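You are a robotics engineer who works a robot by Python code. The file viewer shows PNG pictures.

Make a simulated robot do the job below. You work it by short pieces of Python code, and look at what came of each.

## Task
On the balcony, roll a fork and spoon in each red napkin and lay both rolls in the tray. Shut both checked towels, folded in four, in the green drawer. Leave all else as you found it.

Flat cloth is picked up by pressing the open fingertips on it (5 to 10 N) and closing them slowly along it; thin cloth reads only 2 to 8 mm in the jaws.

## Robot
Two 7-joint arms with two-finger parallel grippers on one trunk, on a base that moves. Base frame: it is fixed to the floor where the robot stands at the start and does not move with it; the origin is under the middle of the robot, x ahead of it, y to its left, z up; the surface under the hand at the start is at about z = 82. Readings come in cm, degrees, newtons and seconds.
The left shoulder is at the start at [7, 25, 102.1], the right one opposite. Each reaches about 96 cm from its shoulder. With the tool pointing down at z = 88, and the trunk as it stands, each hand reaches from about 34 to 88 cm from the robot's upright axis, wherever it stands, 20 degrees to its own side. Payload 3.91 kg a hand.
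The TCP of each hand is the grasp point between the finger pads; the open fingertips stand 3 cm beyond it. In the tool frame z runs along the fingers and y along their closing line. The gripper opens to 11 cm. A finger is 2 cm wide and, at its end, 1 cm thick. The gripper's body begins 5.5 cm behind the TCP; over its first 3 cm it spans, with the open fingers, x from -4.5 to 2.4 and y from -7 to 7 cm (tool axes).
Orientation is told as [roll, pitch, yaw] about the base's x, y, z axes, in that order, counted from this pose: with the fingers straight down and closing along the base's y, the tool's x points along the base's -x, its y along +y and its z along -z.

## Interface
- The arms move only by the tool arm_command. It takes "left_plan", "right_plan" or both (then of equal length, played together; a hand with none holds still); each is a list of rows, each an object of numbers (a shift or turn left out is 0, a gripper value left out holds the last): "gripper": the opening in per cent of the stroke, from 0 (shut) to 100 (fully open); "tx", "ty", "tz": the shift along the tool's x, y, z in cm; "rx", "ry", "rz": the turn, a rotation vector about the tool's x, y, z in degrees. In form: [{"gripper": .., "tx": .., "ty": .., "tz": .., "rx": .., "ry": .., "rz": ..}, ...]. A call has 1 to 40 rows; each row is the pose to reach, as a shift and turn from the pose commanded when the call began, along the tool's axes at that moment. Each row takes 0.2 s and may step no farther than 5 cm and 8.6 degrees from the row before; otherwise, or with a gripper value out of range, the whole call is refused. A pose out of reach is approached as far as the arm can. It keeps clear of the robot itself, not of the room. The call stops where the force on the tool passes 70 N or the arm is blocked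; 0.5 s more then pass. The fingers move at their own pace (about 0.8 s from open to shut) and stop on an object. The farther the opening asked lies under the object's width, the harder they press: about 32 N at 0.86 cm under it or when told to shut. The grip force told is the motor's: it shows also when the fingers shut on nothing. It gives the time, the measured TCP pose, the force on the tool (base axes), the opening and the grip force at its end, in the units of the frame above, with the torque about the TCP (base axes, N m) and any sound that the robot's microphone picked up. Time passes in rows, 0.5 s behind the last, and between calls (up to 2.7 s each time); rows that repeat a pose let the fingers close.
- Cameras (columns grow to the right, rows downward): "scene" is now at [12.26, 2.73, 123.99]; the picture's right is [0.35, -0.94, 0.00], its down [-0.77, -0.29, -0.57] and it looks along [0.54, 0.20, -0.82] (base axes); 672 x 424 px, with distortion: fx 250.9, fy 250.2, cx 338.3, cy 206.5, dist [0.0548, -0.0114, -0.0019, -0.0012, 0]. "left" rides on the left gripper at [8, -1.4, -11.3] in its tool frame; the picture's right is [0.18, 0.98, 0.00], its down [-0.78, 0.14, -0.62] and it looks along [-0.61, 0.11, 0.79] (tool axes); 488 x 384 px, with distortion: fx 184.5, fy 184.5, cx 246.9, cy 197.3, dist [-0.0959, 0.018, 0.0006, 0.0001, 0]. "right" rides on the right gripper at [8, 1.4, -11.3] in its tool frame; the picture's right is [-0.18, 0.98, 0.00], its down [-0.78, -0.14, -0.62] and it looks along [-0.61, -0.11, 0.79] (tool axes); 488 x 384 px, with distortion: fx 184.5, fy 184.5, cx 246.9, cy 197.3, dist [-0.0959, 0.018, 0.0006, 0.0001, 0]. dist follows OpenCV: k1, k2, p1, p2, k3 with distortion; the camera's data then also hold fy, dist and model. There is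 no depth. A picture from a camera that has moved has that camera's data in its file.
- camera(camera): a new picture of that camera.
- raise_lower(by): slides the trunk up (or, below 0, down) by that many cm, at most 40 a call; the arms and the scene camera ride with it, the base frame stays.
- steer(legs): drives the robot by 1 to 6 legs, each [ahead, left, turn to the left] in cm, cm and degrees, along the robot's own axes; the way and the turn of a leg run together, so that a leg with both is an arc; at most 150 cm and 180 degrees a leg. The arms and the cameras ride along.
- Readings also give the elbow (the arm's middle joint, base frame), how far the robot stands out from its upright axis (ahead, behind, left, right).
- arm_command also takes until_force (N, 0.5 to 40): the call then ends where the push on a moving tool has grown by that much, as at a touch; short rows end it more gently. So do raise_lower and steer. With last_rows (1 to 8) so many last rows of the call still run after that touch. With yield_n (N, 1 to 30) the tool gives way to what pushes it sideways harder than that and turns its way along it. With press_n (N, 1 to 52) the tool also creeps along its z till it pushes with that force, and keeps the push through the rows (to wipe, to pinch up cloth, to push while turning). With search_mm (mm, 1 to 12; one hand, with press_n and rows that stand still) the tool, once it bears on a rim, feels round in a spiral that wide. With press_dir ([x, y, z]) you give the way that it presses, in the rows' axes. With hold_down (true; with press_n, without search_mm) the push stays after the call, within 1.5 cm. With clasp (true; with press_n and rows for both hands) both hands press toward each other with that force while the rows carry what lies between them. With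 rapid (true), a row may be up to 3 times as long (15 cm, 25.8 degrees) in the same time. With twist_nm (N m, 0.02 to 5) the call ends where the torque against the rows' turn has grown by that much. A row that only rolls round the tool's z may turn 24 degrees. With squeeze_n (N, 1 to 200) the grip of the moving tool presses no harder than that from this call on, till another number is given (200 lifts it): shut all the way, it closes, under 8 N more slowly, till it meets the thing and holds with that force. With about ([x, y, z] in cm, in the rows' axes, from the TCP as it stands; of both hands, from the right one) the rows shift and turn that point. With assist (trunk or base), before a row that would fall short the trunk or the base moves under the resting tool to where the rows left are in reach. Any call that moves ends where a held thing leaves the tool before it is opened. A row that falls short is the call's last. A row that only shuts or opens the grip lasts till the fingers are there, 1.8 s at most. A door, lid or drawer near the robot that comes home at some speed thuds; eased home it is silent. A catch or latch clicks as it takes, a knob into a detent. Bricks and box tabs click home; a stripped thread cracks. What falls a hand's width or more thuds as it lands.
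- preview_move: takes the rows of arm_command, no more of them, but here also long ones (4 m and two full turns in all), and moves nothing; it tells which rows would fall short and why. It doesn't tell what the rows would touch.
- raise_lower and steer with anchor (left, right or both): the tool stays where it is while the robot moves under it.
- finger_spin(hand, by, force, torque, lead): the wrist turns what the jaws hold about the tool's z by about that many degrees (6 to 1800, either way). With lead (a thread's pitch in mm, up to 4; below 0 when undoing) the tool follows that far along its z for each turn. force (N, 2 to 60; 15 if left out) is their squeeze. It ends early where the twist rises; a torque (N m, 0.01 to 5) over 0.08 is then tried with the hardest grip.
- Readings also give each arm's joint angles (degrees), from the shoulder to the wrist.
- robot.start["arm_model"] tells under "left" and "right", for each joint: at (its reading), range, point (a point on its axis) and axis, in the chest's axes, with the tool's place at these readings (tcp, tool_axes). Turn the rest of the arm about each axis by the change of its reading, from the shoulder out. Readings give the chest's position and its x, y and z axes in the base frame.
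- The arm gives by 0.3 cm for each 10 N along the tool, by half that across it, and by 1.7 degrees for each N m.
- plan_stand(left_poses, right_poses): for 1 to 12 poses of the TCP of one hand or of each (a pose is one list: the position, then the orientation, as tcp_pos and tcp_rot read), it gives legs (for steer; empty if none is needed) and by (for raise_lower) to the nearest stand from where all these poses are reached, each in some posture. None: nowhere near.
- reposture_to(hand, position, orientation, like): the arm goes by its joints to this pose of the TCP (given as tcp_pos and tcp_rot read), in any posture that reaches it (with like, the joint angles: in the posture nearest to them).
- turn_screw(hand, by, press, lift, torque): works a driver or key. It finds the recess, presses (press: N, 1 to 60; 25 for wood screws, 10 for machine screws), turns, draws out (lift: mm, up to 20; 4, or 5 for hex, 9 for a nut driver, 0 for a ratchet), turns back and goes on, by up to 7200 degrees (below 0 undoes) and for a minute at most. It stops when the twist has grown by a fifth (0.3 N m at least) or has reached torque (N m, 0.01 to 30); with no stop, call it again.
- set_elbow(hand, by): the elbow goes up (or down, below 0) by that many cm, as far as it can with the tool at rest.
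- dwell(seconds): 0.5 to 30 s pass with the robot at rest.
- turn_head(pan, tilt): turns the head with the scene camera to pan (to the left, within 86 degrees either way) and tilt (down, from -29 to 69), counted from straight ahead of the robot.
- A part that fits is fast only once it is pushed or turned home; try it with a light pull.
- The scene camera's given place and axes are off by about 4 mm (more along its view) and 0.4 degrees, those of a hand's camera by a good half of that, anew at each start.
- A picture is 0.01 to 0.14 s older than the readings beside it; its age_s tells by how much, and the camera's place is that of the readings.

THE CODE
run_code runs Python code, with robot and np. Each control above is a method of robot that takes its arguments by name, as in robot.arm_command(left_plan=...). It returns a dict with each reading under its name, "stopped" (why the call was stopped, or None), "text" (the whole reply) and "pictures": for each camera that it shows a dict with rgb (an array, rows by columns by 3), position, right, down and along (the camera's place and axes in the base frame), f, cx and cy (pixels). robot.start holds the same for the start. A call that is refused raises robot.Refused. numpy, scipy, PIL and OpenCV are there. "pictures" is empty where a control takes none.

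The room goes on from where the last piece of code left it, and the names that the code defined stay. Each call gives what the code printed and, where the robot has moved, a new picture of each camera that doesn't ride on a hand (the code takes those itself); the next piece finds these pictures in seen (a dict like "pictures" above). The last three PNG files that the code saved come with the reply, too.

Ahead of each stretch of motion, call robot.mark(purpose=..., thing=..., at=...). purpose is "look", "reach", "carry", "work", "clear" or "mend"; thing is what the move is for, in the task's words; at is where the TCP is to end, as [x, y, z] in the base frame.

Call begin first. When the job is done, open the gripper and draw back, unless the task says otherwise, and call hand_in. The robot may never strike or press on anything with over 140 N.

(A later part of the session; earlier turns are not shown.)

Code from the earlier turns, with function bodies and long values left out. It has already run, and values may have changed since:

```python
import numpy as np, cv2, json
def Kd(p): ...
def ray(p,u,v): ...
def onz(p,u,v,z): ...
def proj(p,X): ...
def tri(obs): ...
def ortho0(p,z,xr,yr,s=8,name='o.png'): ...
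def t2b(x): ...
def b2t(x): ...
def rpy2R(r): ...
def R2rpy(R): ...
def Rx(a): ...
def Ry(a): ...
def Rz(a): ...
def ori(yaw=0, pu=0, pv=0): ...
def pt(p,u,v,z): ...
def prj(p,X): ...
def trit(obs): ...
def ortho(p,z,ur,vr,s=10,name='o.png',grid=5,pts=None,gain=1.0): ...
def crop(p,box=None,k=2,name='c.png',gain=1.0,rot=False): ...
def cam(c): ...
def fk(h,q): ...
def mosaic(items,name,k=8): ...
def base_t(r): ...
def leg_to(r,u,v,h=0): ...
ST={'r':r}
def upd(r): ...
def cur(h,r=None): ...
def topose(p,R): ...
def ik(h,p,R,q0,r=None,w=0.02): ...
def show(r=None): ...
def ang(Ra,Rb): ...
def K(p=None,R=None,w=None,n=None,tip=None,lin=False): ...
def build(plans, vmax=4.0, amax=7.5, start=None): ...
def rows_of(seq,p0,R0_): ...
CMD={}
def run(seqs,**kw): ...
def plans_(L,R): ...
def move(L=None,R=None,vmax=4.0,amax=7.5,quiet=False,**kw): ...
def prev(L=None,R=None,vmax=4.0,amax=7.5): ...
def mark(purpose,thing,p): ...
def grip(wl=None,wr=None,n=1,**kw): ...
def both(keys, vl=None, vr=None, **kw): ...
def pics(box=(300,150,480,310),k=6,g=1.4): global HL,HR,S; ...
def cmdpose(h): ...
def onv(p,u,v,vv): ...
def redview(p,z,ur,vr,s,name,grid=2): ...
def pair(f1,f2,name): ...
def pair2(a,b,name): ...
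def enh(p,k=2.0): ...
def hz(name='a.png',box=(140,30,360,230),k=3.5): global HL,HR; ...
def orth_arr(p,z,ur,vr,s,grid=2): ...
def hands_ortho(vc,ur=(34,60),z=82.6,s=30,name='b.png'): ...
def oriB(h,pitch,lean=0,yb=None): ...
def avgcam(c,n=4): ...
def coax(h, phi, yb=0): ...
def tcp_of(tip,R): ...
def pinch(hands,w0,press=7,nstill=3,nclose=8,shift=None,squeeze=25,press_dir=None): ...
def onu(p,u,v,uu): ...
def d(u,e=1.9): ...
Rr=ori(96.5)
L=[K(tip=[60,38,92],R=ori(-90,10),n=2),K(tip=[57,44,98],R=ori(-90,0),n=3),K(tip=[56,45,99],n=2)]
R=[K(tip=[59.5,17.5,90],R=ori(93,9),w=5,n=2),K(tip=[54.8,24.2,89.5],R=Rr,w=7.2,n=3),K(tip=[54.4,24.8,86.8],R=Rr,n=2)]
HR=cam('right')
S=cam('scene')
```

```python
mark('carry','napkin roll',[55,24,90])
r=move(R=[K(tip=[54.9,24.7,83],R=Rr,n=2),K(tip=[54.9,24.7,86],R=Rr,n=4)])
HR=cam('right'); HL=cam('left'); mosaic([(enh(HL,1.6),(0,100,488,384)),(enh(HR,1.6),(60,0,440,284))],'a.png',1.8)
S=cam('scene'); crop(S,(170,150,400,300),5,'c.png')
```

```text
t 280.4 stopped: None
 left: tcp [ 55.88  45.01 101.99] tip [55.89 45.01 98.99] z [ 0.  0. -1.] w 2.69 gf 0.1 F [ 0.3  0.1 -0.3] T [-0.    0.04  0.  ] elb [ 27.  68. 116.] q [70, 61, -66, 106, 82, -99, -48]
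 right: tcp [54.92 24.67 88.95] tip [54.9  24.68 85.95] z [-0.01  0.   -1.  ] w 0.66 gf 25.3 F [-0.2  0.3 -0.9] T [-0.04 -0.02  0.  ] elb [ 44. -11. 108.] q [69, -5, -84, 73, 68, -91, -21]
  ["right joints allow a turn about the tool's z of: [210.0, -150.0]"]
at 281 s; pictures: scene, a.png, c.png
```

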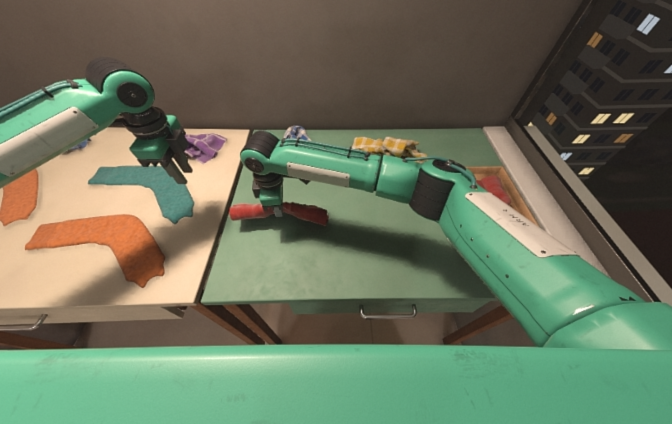

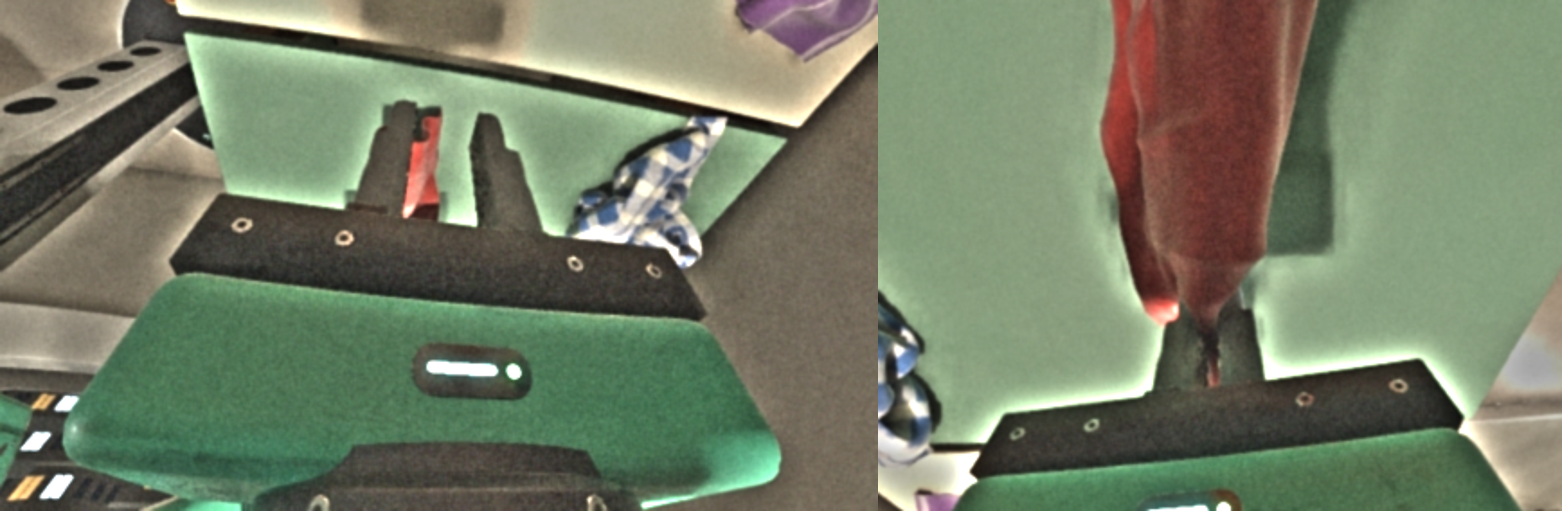

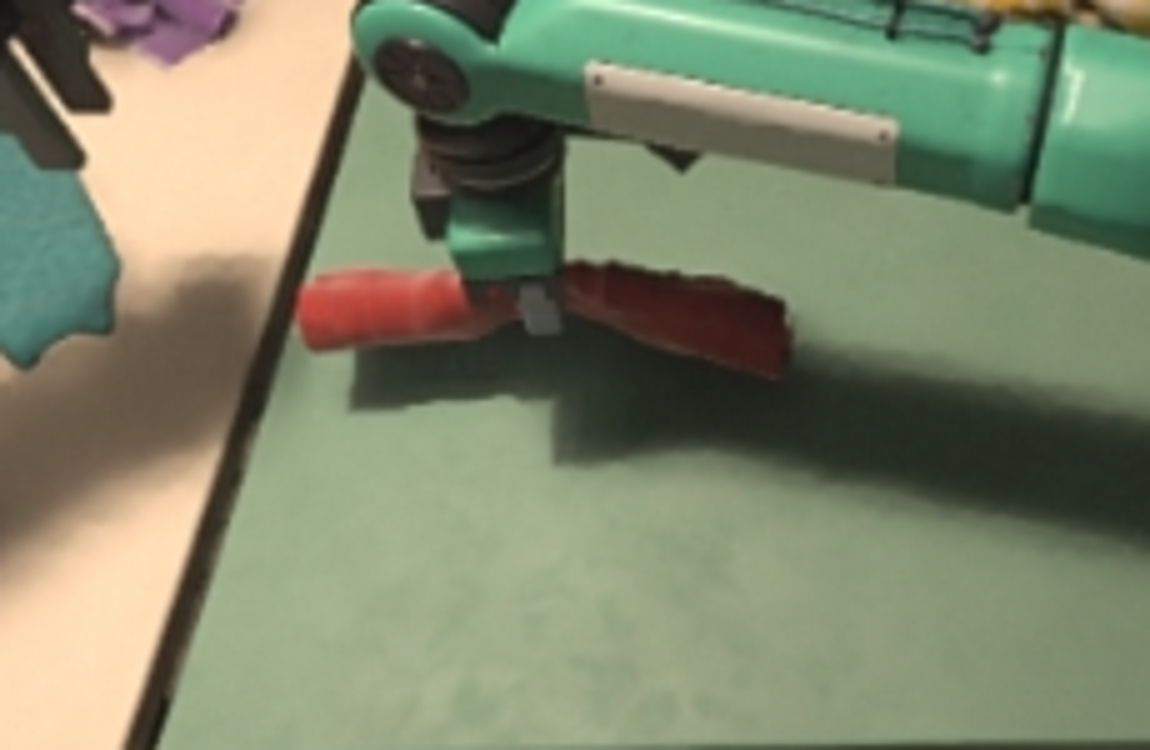

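```python
a=pt(S,231,212,87.6); b=pt(S,327.6,218,87.2); print(a,b,np.degrees(np.arctan2(-(a-b)[0],(a-b)[1])), (a+b)/2)
S=avgcam('scene',3); crop(S,(420,140,560,290),7,'c.png')
Rk=[K(tip=[55,21,90.5],R=ori(92),n=3),K(tip=[56,8,92.5],R=ori(62),n=5),K(tip=[57,-10,92.5],R=ori(25),n=6),K(tip=[57,-22,91.5],R=ori(5),n=5)]
prev(R=Rk)
q=np.array(ST['r']['right_joint angles'])
for k in Rk+[K(tip=[57,-33.5,84],R=ori(5,0,14))]:
    q,e,el=ik('right',tcp_of(k['tip'],k['R']),k['R'],q); print(q,e,el)
```

```text
[54.86400012 38.63937686 87.6       ] [53.0318185  11.80692358 87.2       ] -3.906224242940146 [53.94790931 25.22315022 87.4       ]
19 rows: every row is in reach
[ 71.7   0.5 -81.   80.1  70.4 -95.1 -14.9] 0.0 [ 44.9 -14.6 109.9]
[ 69.6  17.5 -75.2  94.4  71.  -99.3  10.6] 0.0 [ 43.2 -26.4 109.1]
[ 65.   39.4 -68.2 103.   72.4 -99.1  33.3] 0.0 [ 36.1 -40.2 109.3]
[ 61.3  52.6 -64.6 102.7  73.8 -95.4  40.3] 0.0 [ 29.7 -46.9 110.6]
[ 57.8  57.4 -71.3  96.5  61.2 -91.7  32.7] 0.0 [ 26.6 -48.8 110.4]
at 281 s; pictures: scene, c.png
```

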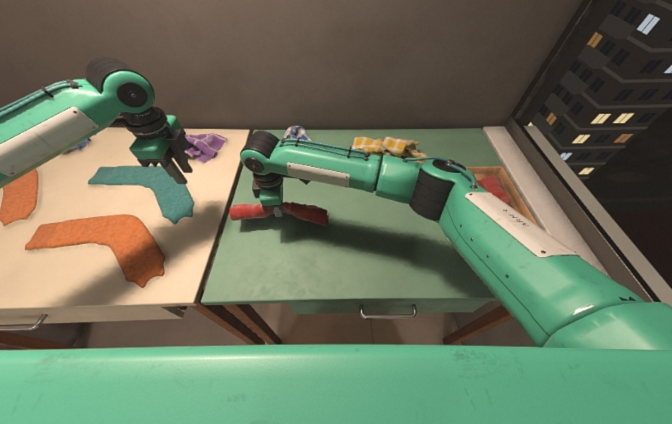

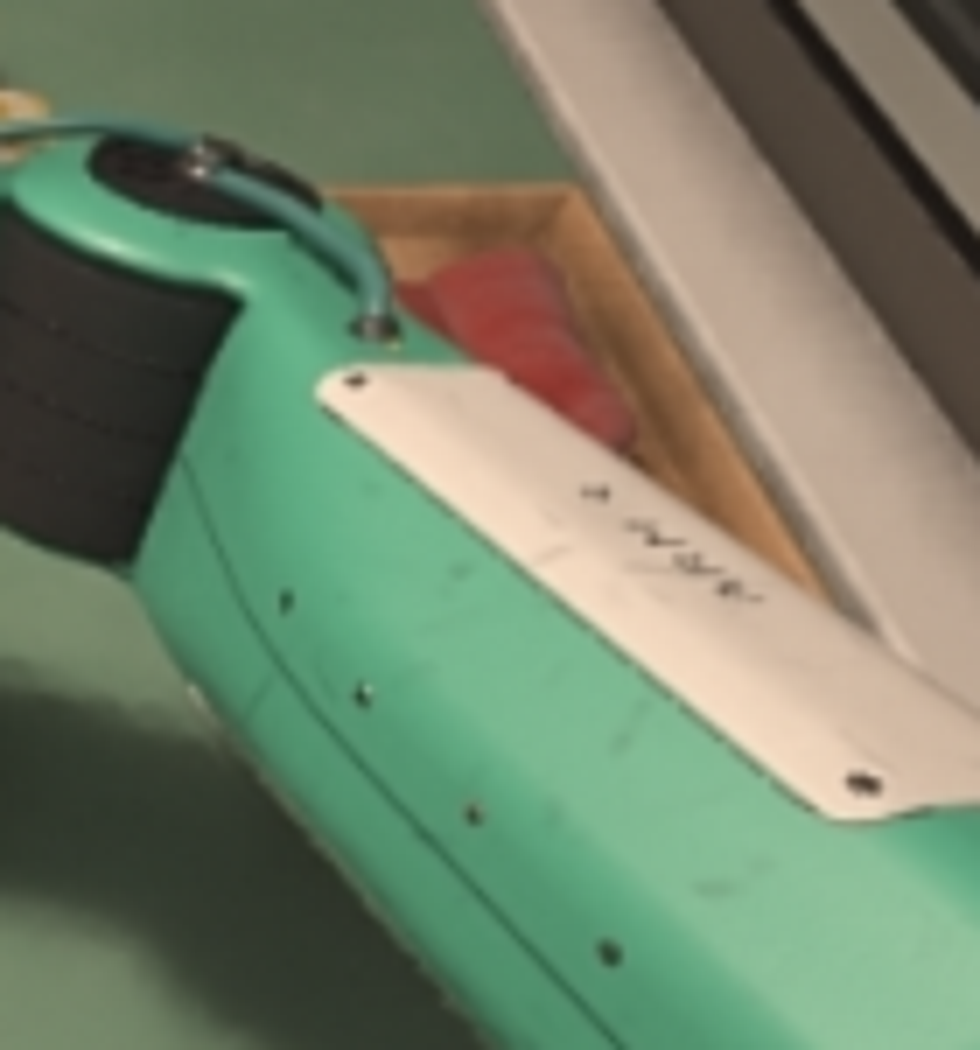

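```python
mark('carry','napkin roll',[57,-33.5,85.5])
Rk=[K(tip=[55,21,90.5],R=ori(92),n=3),K(tip=[56,8,92.5],R=ori(64),n=5),K(tip=[57,-10,92.5],R=ori(29),n=6),K(tip=[57,-22,91.5],R=ori(10),n=5)]
r=move(R=Rk)
HR=cam('right'); crop(enh(HR,1.6),(60,0,440,284),3,'a.png')
HL=cam('left')
S=cam('scene'); crop(S,(340,120,600,320),4,'c.png')
```

```text
t 285.3 stopped: None
 left: tcp [ 55.88  44.91 102.01] tip [55.89 44.91 99.01] z [ 0.  0. -1.] w 2.69 gf 0.1 F [ 0.1  0.4 -0.1] T [-0.03  0.    0.  ] elb [ 27.  68. 116.] q [70, 61, -66, 106, 82, -99, -48]
 right: tcp [ 56.83 -22.03  94.55] tip [ 56.85 -22.03  91.55] z [ 0.01 -0.   -1.  ] w 0.66 gf 24.5 F [-0.1  0.3 -1.1] T [-0.04 -0.    0.02] elb [ 29. -47. 111.] q [62, 53, -65, 104, 74, -95, 36]
  ["right joints allow a turn about the tool's z of: [140.0, -210.0]"]
at 287 s; pictures: scene, a.png, c.png
```

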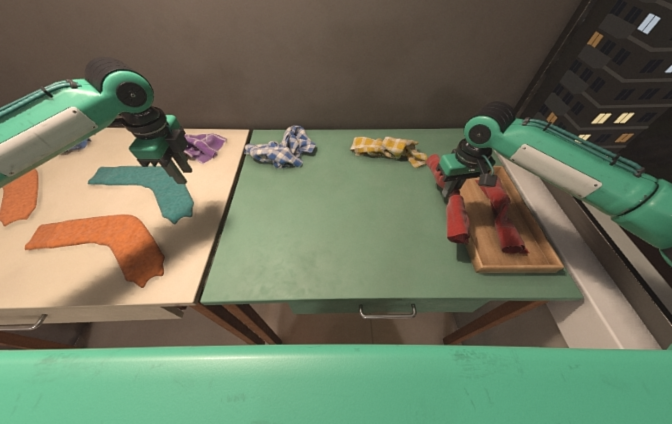

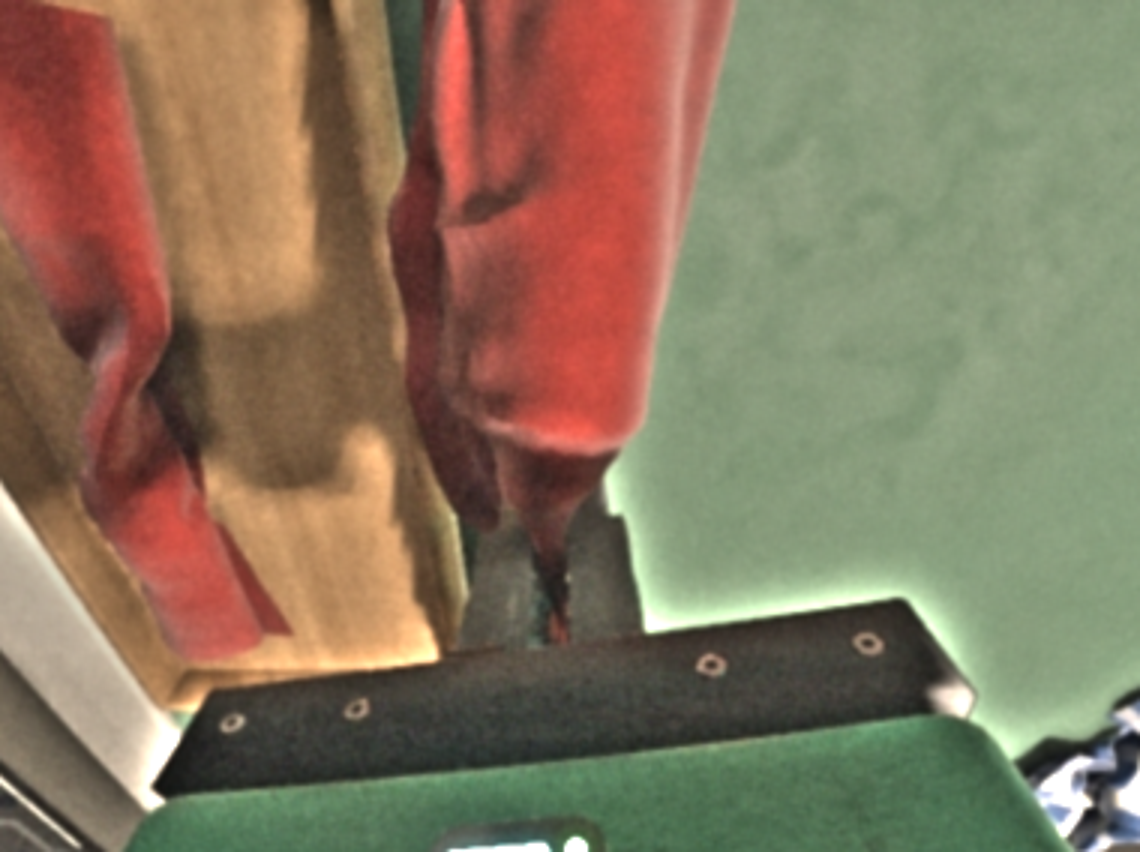

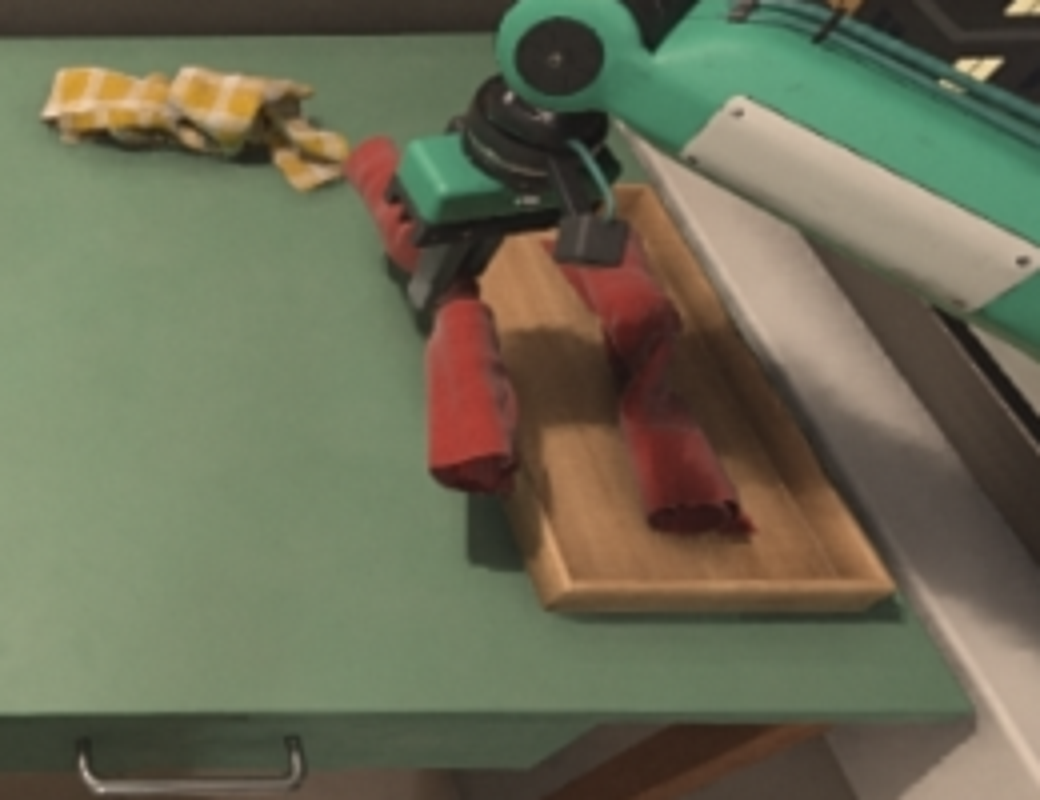

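```python
S=avgcam('scene',4); crop(enh(S,1.5),(410,145,540,275),8,'c.png')
print('near end',onu(S,457.5,237.5,44.6),'near low',onu(S,462,243,44.6),'far end',onu(S,433.7,157.5,71.3))
print('roll1 near',pt(S,503,251,83.2),pt(S,527,253,83),'waist L',pt(S,496,222,83.5))
HR=avgcam('right',3); ortho(enh(HR,1.4),83.5,(38,78),(-50,-14),24,'b.png',grid=2)
```

```text
near end [ 44.6 -20.4  90.7] near low [ 44.6 -22.5  88. ] far end [ 71.3 -20.3  92.8]
roll1 near [ 44.89163131 -35.14775626  83.2       ] [ 44.43549498 -41.20558464  83.        ] waist L [ 54.0128018  -36.70798877  83.5       ]
at 291 s; pictures: c.png, b.png
```

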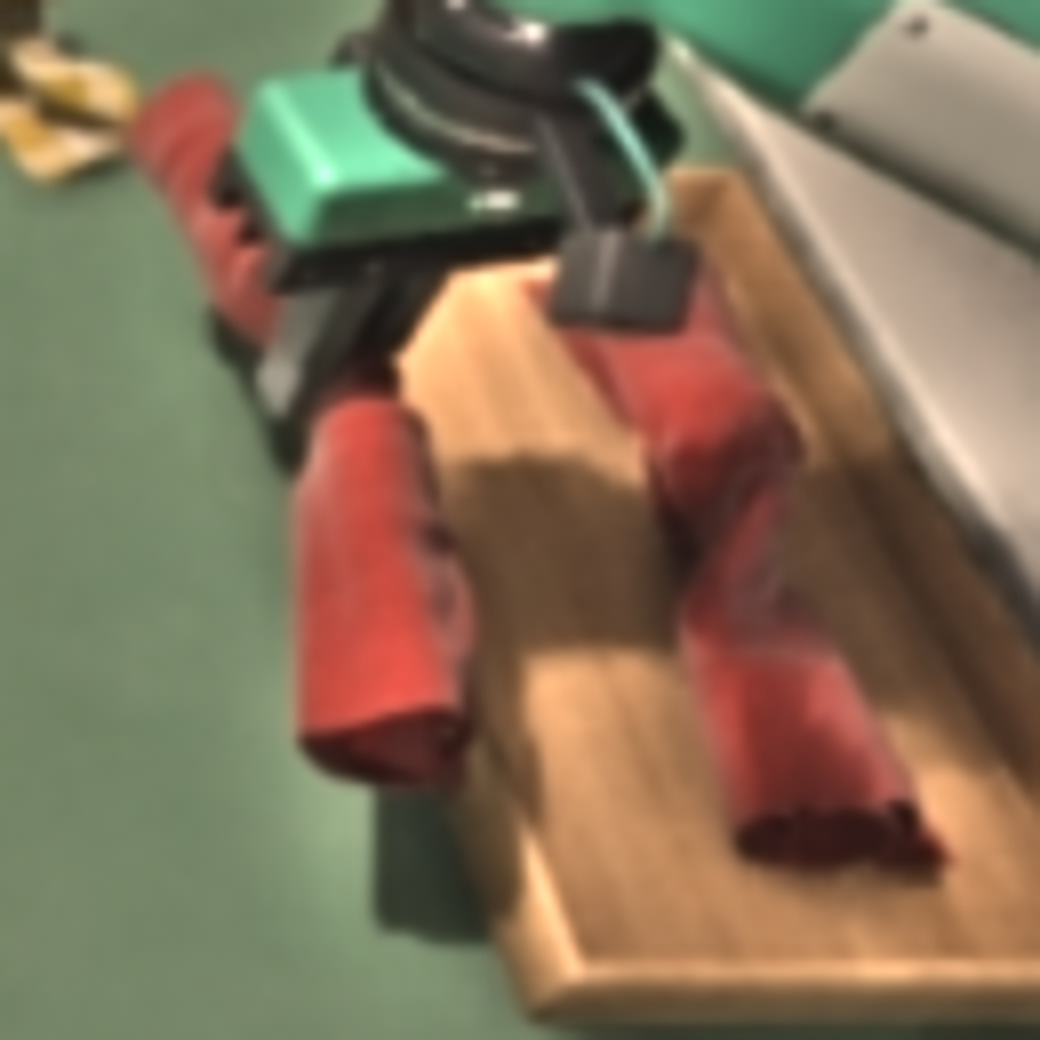

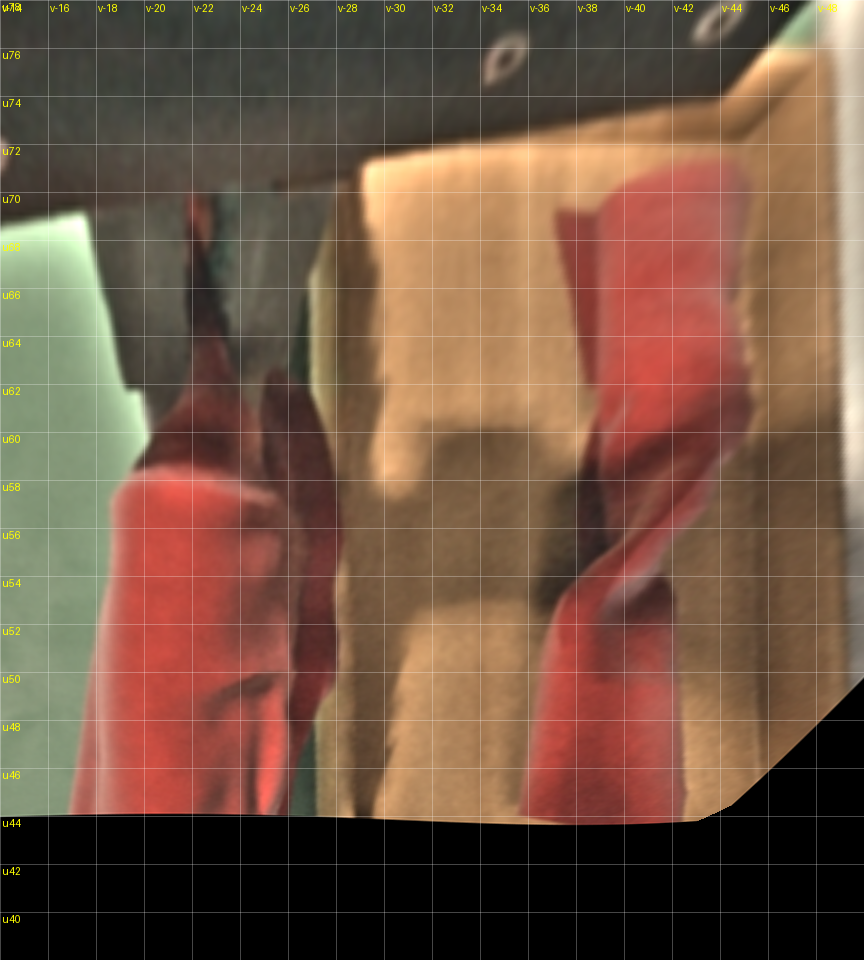

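```python
Rk=[K(tip=[56.8,-24.5,88.8],R=ori(9),n=2),K(tip=[56.8,-27.5,87.5],R=ori(9,0,0),n=2),K(tip=[56.8,-30.4,86.5],R=ori(9,0,4),n=2),K(tip=[56.8,-32.7,85.1],R=ori(9,0,10),n=2),K(tip=[56.8,-33.8,84.0],R=ori(9,0,14),n=2)]
r=move(R=Rk)
HR=cam('right'); crop(enh(HR,1.6),(60,0,440,284),3,'a.png')
S=cam('scene'); crop(enh(S,1.5),(420,150,570,285),7,'c.png')
```

```text
t 296.6 stopped: None
 left: tcp [ 55.9   44.9  102.04] tip [55.91 44.9  99.04] z [ 0.  0. -1.] w 2.69 gf 0.1 F [ 0.4  0.2 -0.4] T [-0.03  0.06  0.  ] elb [ 27.  68. 116.] q [70, 61, -66, 106, 82, -98, -48]
 right: tcp [ 56.8  -33.01  86.97] tip [ 56.79 -33.75  84.06] z [-0.   -0.25 -0.97] w 0.66 gf 24.8 F [ 0.3  0.7 -0.8] T [-0.08  0.04  0.  ] elb [ 26. -49. 111.] q [58, 58, -71, 97, 61, -92, 29]
  ["right joints allow a turn about the tool's z of: [150.0, -200.0]"]
at 298 s; pictures: scene, a.png, c.png
```

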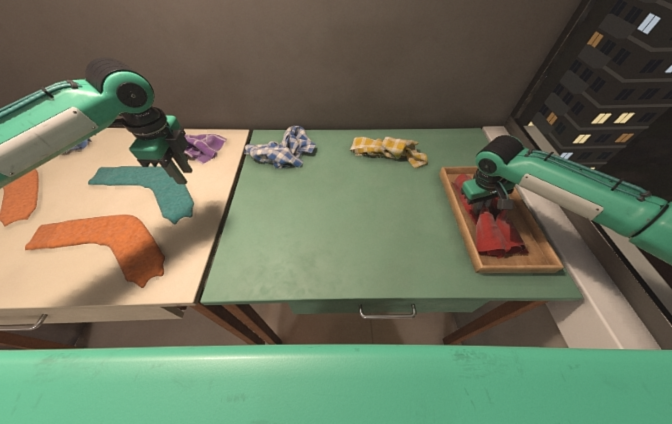

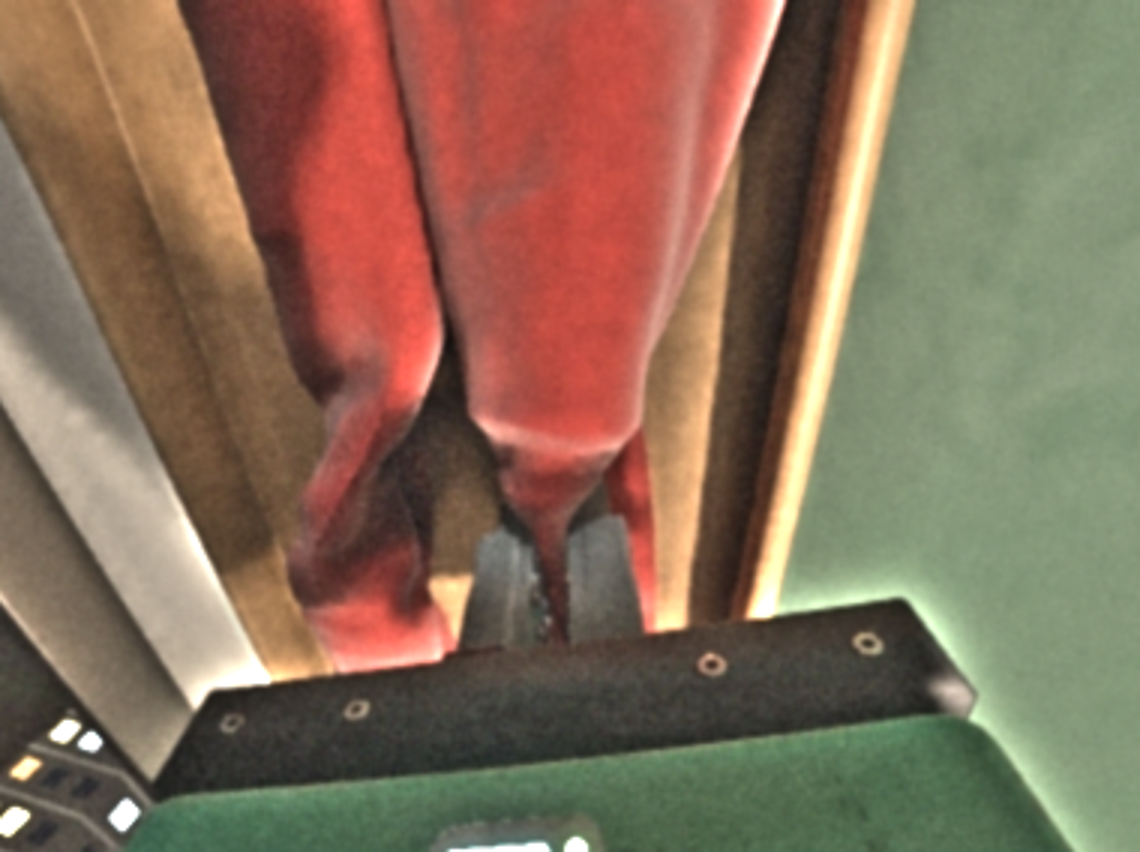

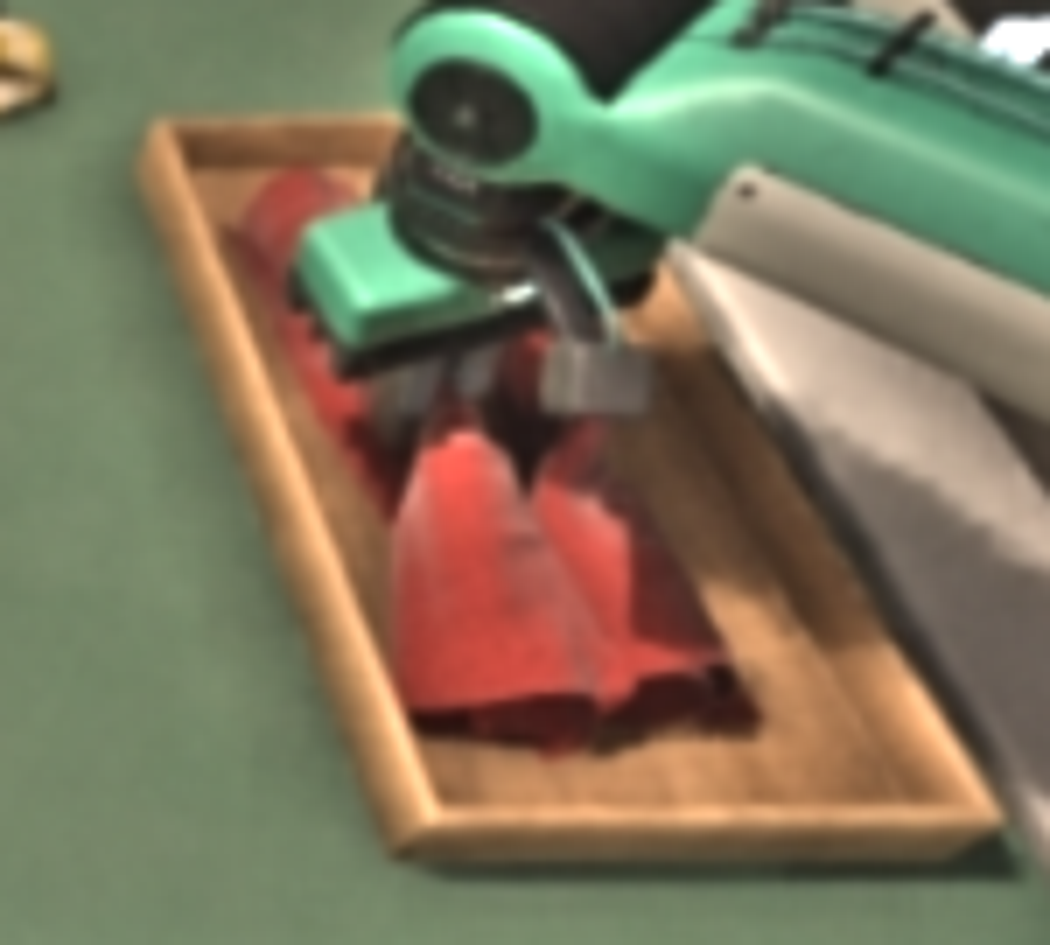

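```python
r=move(R=[K(tip=[56.8,-33.6,82.5],R=ori(9,0,19),n=4)],until_force=2)
p,R=cur('right'); t=p+3*R[:,2]
mark('clear','napkin roll',[56.8,-30,97])
r=move(R=[K(tip=t+[0,0,0.25],R=R,w=2.0,n=2),K(tip=t+[0,0.1,0.5],R=R,w=3.2,n=2),K(tip=t+[0,1.2,4.5],R=ori(9,0,16),n=3),K(tip=t+[0,3,10],R=ori(9,0,8),n=2)],squeeze_n=200)
HR=cam('right'); crop(enh(HR,1.6),(60,0,440,284),3,'a.png')
S=cam('scene'); crop(enh(S,1.5),(420,150,570,285),7,'c.png')
```

```text
t 301.9 stopped: stopped in row 4 (right hand): the force on the tool changed by as much as was asked; the commanded pose now lies on the row's line, as far along as the tool got
 left: tcp [ 55.88  44.9  102.01] tip [55.88 44.9  99.01] z [ 0.  0. -1.] w 2.69 gf 0.0 F [ 0.3  0.2 -0.3] T [-0.02  0.04 -0.01] elb [ 27.  68. 116.] q [70, 61, -66, 106, 82, -98, -48]
 right: tcp [ 56.8  -32.8   86.06] tip [ 56.8  -33.68  83.19] z [-0.   -0.29 -0.96] w 0.66 gf 24.2 F [ 0.   0.5 -0.9] T [-0.07  0.01  0.  ] elb [ 27. -49. 110.] q [57, 57, -72, 97, 58, -93, 30]
  ["right joints allow a turn about the tool's z of: [160.0, -210.0]", "stopped in row 4 (right hand): the force on the tool changed by as much as was asked; the commanded pose now lies on the row's line, as far along as the tool got"]
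t 304.3 stopped: None
 left: tcp [ 55.88  44.93 102.01] tip [55.89 44.93 99.01] z [ 0.  0. -1.] w 2.69 gf 0.0 F [ 0.1  0.1 -0.5] T [-0.01  0.01 -0.01] elb [ 27.  68. 116.] q [70, 61, -66, 106, 82, -98, -48]
 right: tcp [ 56.77 -30.11  96.19] tip [ 56.78 -30.56  93.23] z [ 0.   -0.15 -0.99] w 3.25 gf 0.0 F [-0.1  0.3  0.2] T [-0.03 -0.01  0.  ] elb [ 27. -49. 113.] q [62, 59, -64, 102, 70, -100, 30]
  ["right joints allow a turn about the tool's z of: [150.0, -200.0]"]
at 304 s; pictures: scene, a.png, c.png
```

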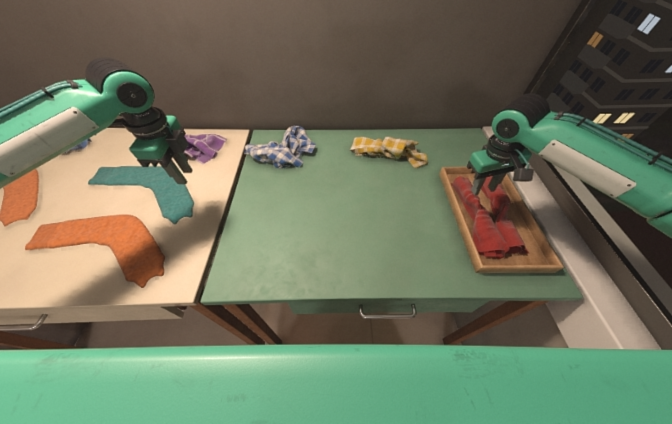

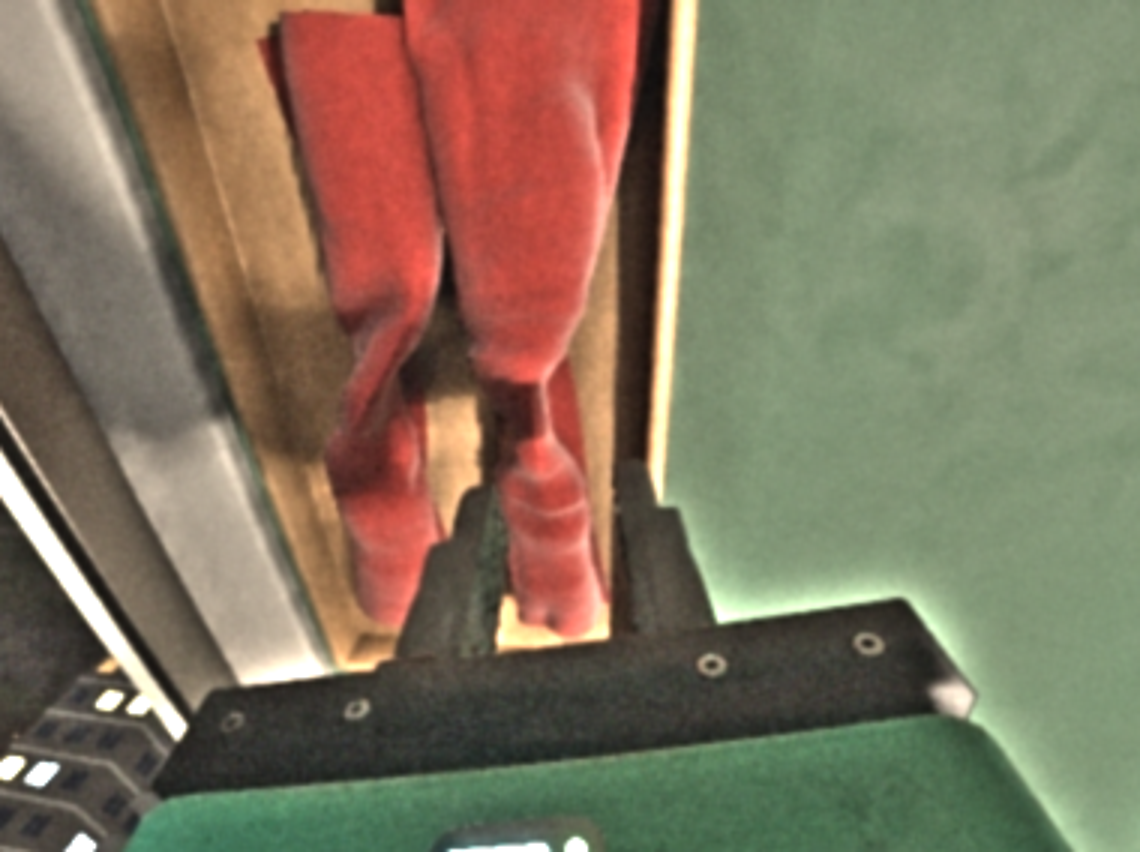

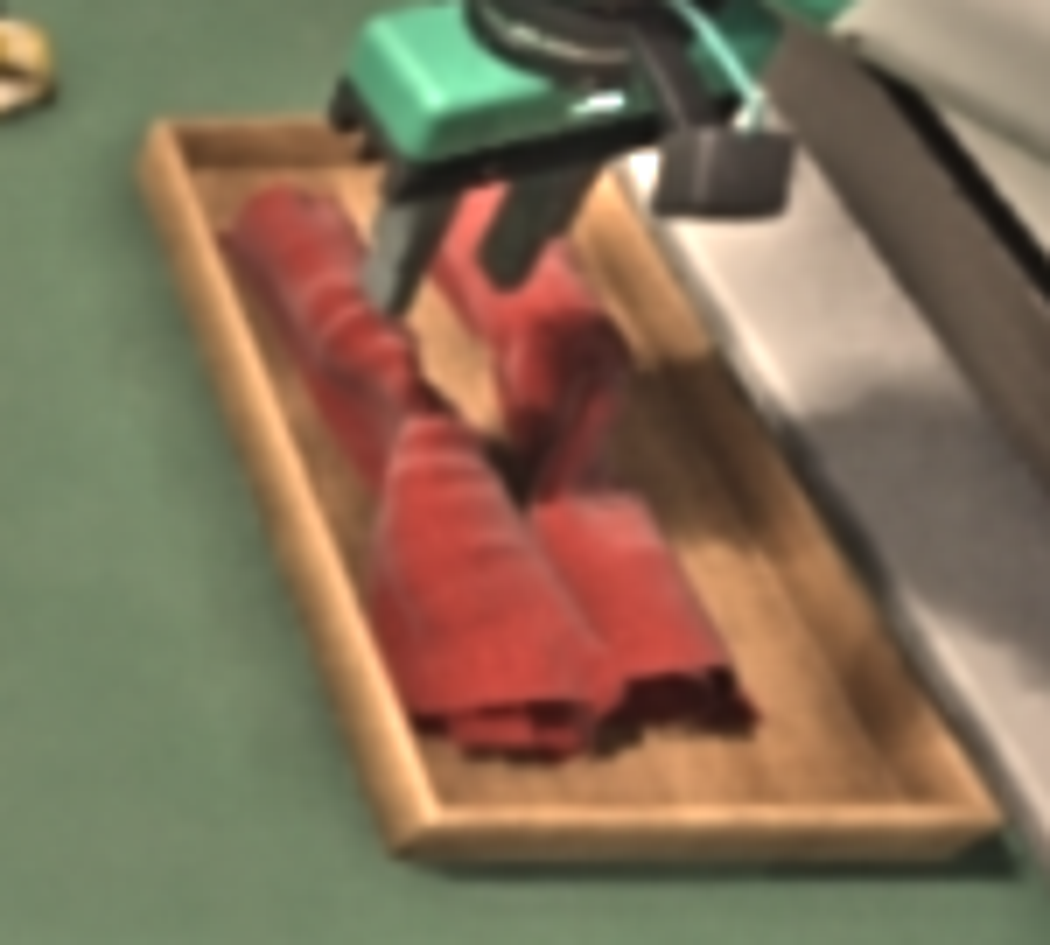

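```python
S=avgcam('scene',8)
mosaic([(S,(235,115,325,178)),(S,(342,115,436,178))],'c.png',8.5)
HL=avgcam('left',4); HR=avgcam('right',4)
mosaic([(enh(HL,1.2),(0,0,488,384)),(enh(HR,1.2),(0,0,488,384))],'a.png',1.6)
crop(S,(140,120,240,175),10,'b.png')
```

```text
at 304 s; pictures: c.png, a.png, b.png
```

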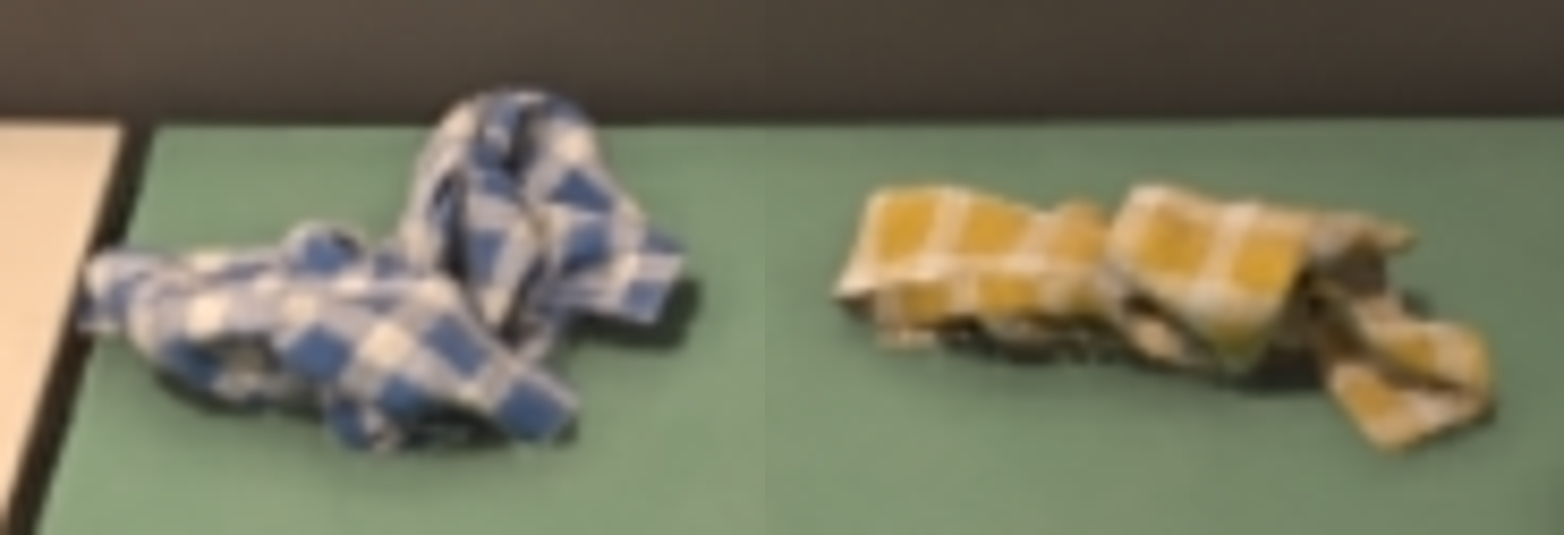

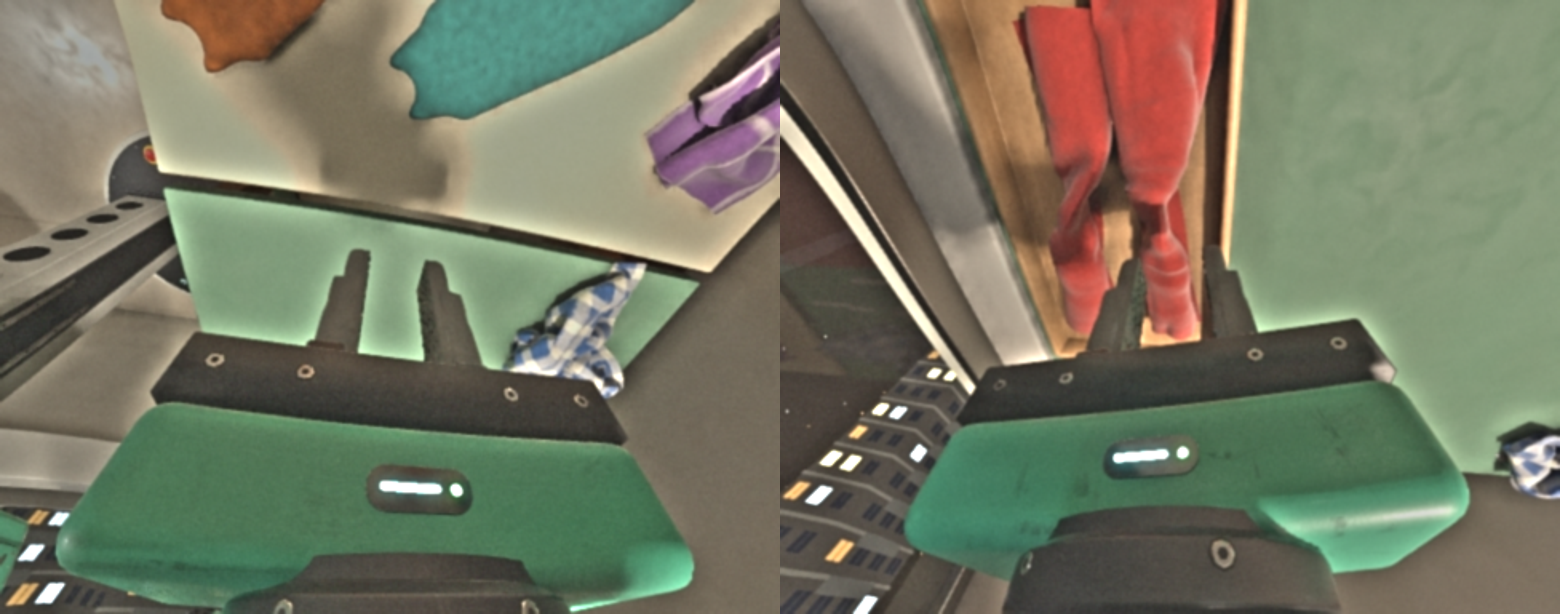

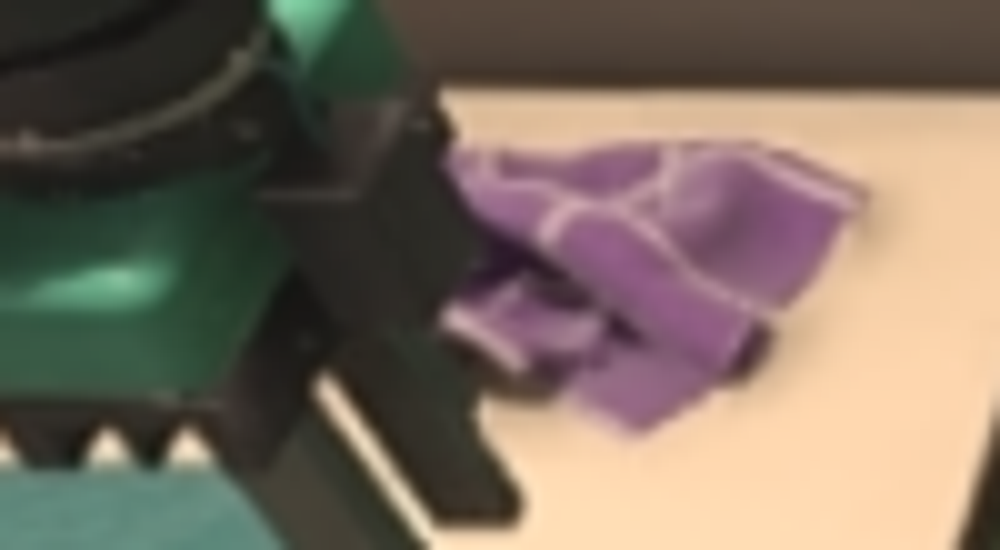

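```python
print(ST['r']['text'])
for h,tip,R in [('right',[78.5,-19.5,82],ori(90)),('right',[78.5,-19.5,82],ori(0,-15)),('left',[82,2,83],ori(-90)),('left',[82,2,83],ori(-30,-25)),('left',[80,20,83],ori(-90)),('left',[86,40,83],ori(0,-25))]:
    print(h,tip,ik(h,tcp_of(tip,R),R,ST['r'][h+'_joint angles']))
for n,(x,y) in dict(a=(835,293),b=(885,345),c=(1235,375),d=(1390,450),e=(1410,240),f=(1490,400),g=(880,190)).items():
    print(n,[pt(S,342+(x-765)/8.5,115+y/8.5,z).round(1)[:2].tolist() for z in (82,84,86)])
for n,(x,y) in dict(a=(85,325),b=(545,440),c=(575,410),d=(655,325),e=(683,250),f=(370,450)).items():
    print(n,[pt(S,235+x/8.5,115+y/8.5,z).round(1)[:2].tolist() for z in (82,84,86)])
```

```text
time: 304.3
left_tcp_pos: [33.33, 63.49, 102.01]
left_tcp_rot: [0.1, 0.0, -66.3]
left_wrist_force: [0.1, 0.1, -0.5]
left_wrist_torque: [-0.01, 0.01, -0.01]
left_width: 2.69
left_grip_force: 0.0
left_joint angles: [70.4, 61.1, -66.1, 105.5, 82.4, -98.5, -47.8]
left_elbow: [-2.38, 72.99, 115.9]
right_tcp_pos: [64.07, -4.97, 96.19]
right_tcp_rot: [-8.7, 1.3, 32.4]
right_wrist_force: [-0.2, 0.2, 0.2]
right_wrist_torque: [-0.02, -0.02, 0.0]
right_width: 3.25
right_grip_force: 0.0
right_joint angles: [62.5, 58.6, -64.3, 102.5, 69.8, -100.1, 30.1]
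right_elbow: [44.3, -34.69, 112.61]
right joints allow a turn about the tool's z of: [150.0, -200.0]
trunk travel left (down, up): [-65.7, 28.3]
robot x, y, heading: [-3.82, 8.0, 23.6]
stands out: [63.0, 29.0, 67.0, 66.0]
chest position: [-3.37, 8.18, 122.12]
chest axes: [[0.9182, 0.396, -0.0035], [-0.396, 0.9183, -0.0001], [0.0032, 0.0015, 1.0]]
head pan, tilt: [0.0, 52.1]
right [78.5, -19.5, 82] (array([ 70.2,  19.9, -71.9,  38.4,  69.7, -82.2, -73.3]), 0.0, array([ 42.9, -28.2, 109.7]))
right [78.5, -19.5, 82] (array([ 63.1,  29.2, -66.7,  59.8,  58.3, -72.7,  27.8]), 0.0, array([ 39. , -34.3, 106.6]))
left [82, 2, 83] (array([ 76.3, -19.3, -80.8,   6. ,  74.7, -73.4, -64. ]), 5.28, array([ 43. ,  18.5, 113.7]))
left [82, 2, 83] (array([ 70.9, -10.9, -79.1,  29.2,  50.2, -62.1,  16.2]), 0.0, array([ 43.7,  24.1, 109.8]))
left [80, 20, 83] (array([ 74.3,   0.2, -76.4,  22.3,  71.7, -80.4, -68.1]), 0.01, array([ 45.5,  31.8, 111.8]))
left [86, 40, 83] (array([ 65.5,  24.9, -64.7,  45. ,  56.5, -60.2,  19.1]), 0.0, array([ 41. ,  48.8, 107.6]))
a [[88.5, 4.0], [86.1, 4.2], [83.7, 4.3]]
b [[85.0, 1.9], [82.7, 2.1], [80.4, 2.4]]
c [[83.0, -13.1], [80.7, -12.4], [78.5, -11.7]]
d [[78.3, -18.8], [76.2, -17.9], [74.1, -17.0]]
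e [[91.9, -22.3], [89.4, -21.3], [86.9, -20.3]]
f [[81.3, -23.6], [79.1, -22.6], [76.9, -21.5]]
g [[95.9, 1.7], [93.2, 1.9], [90.5, 2.1]]
a [[86.2, 43.2], [83.9, 42.1], [81.5, 41.0]]
b [[79.1, 22.6], [77.0, 22.1], [74.9, 21.7]]
c [[80.9, 21.4], [78.8, 21.0], [76.6, 20.6]]
d [[86.4, 18.4], [84.0, 18.1], [81.7, 17.8]]
e [[91.5, 17.4], [89.0, 17.1], [86.5, 16.8]]
f [[78.5, 29.8], [76.4, 29.1], [74.3, 28.4]]
at 304 s; pictures: none, as the robot has not moved
```

```python
mark('reach','yellow checked towel',[76,-8,97])
L=[K(tip=[66,28,99],R=ori(-60,-10),w=3.4,n=5),K(tip=[77,6,95],R=ori(-25,-22),n=7)]
R=[K(tip=[64,-24,95.5],R=ori(5,-8,4),w=3.4,n=5),K(tip=[76,-17,94],R=ori(0,-20),n=7)]
prev(L,R); r=move(L,R)
HL=avgcam('left',3); HR=avgcam('right',3)
crop(HL,(60,0,440,260),3.6,'a.png',gain=1.2); crop(HR,(60,0,440,260),3.6,'b.png',gain=1.2)
```

```text
12 rows: every row is in reach
t 307.8 stopped: None
 left: tcp [75.93  5.98 97.75] tip [77.06  5.98 94.97] z [ 0.37  0.   -0.93] w 3.39 gf 0.0 F [ 0.2  0.8 -0.8] T [-0.08 -0.02 -0.03] elb [ 45.  35. 112.] q [74, 4, -71, 63, 49, -85, 29]
 right: tcp [ 75.   -17.17  96.77] tip [ 76.02 -17.16  93.95] z [ 0.34  0.   -0.94] w 3.25 gf 0.0 F [-0.   0.4 -0.2] T [-0.05 -0.01 -0.02] elb [ 38. -38. 110.] q [67, 36, -63, 80, 57, -83, 38]
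  ["left joints allow a turn about the tool's z of: [210.0, -170.0]", "right joints allow a turn about the tool's z of: [190.0, -210.0]"]
at 308 s; pictures: scene, a.png, b.png
```

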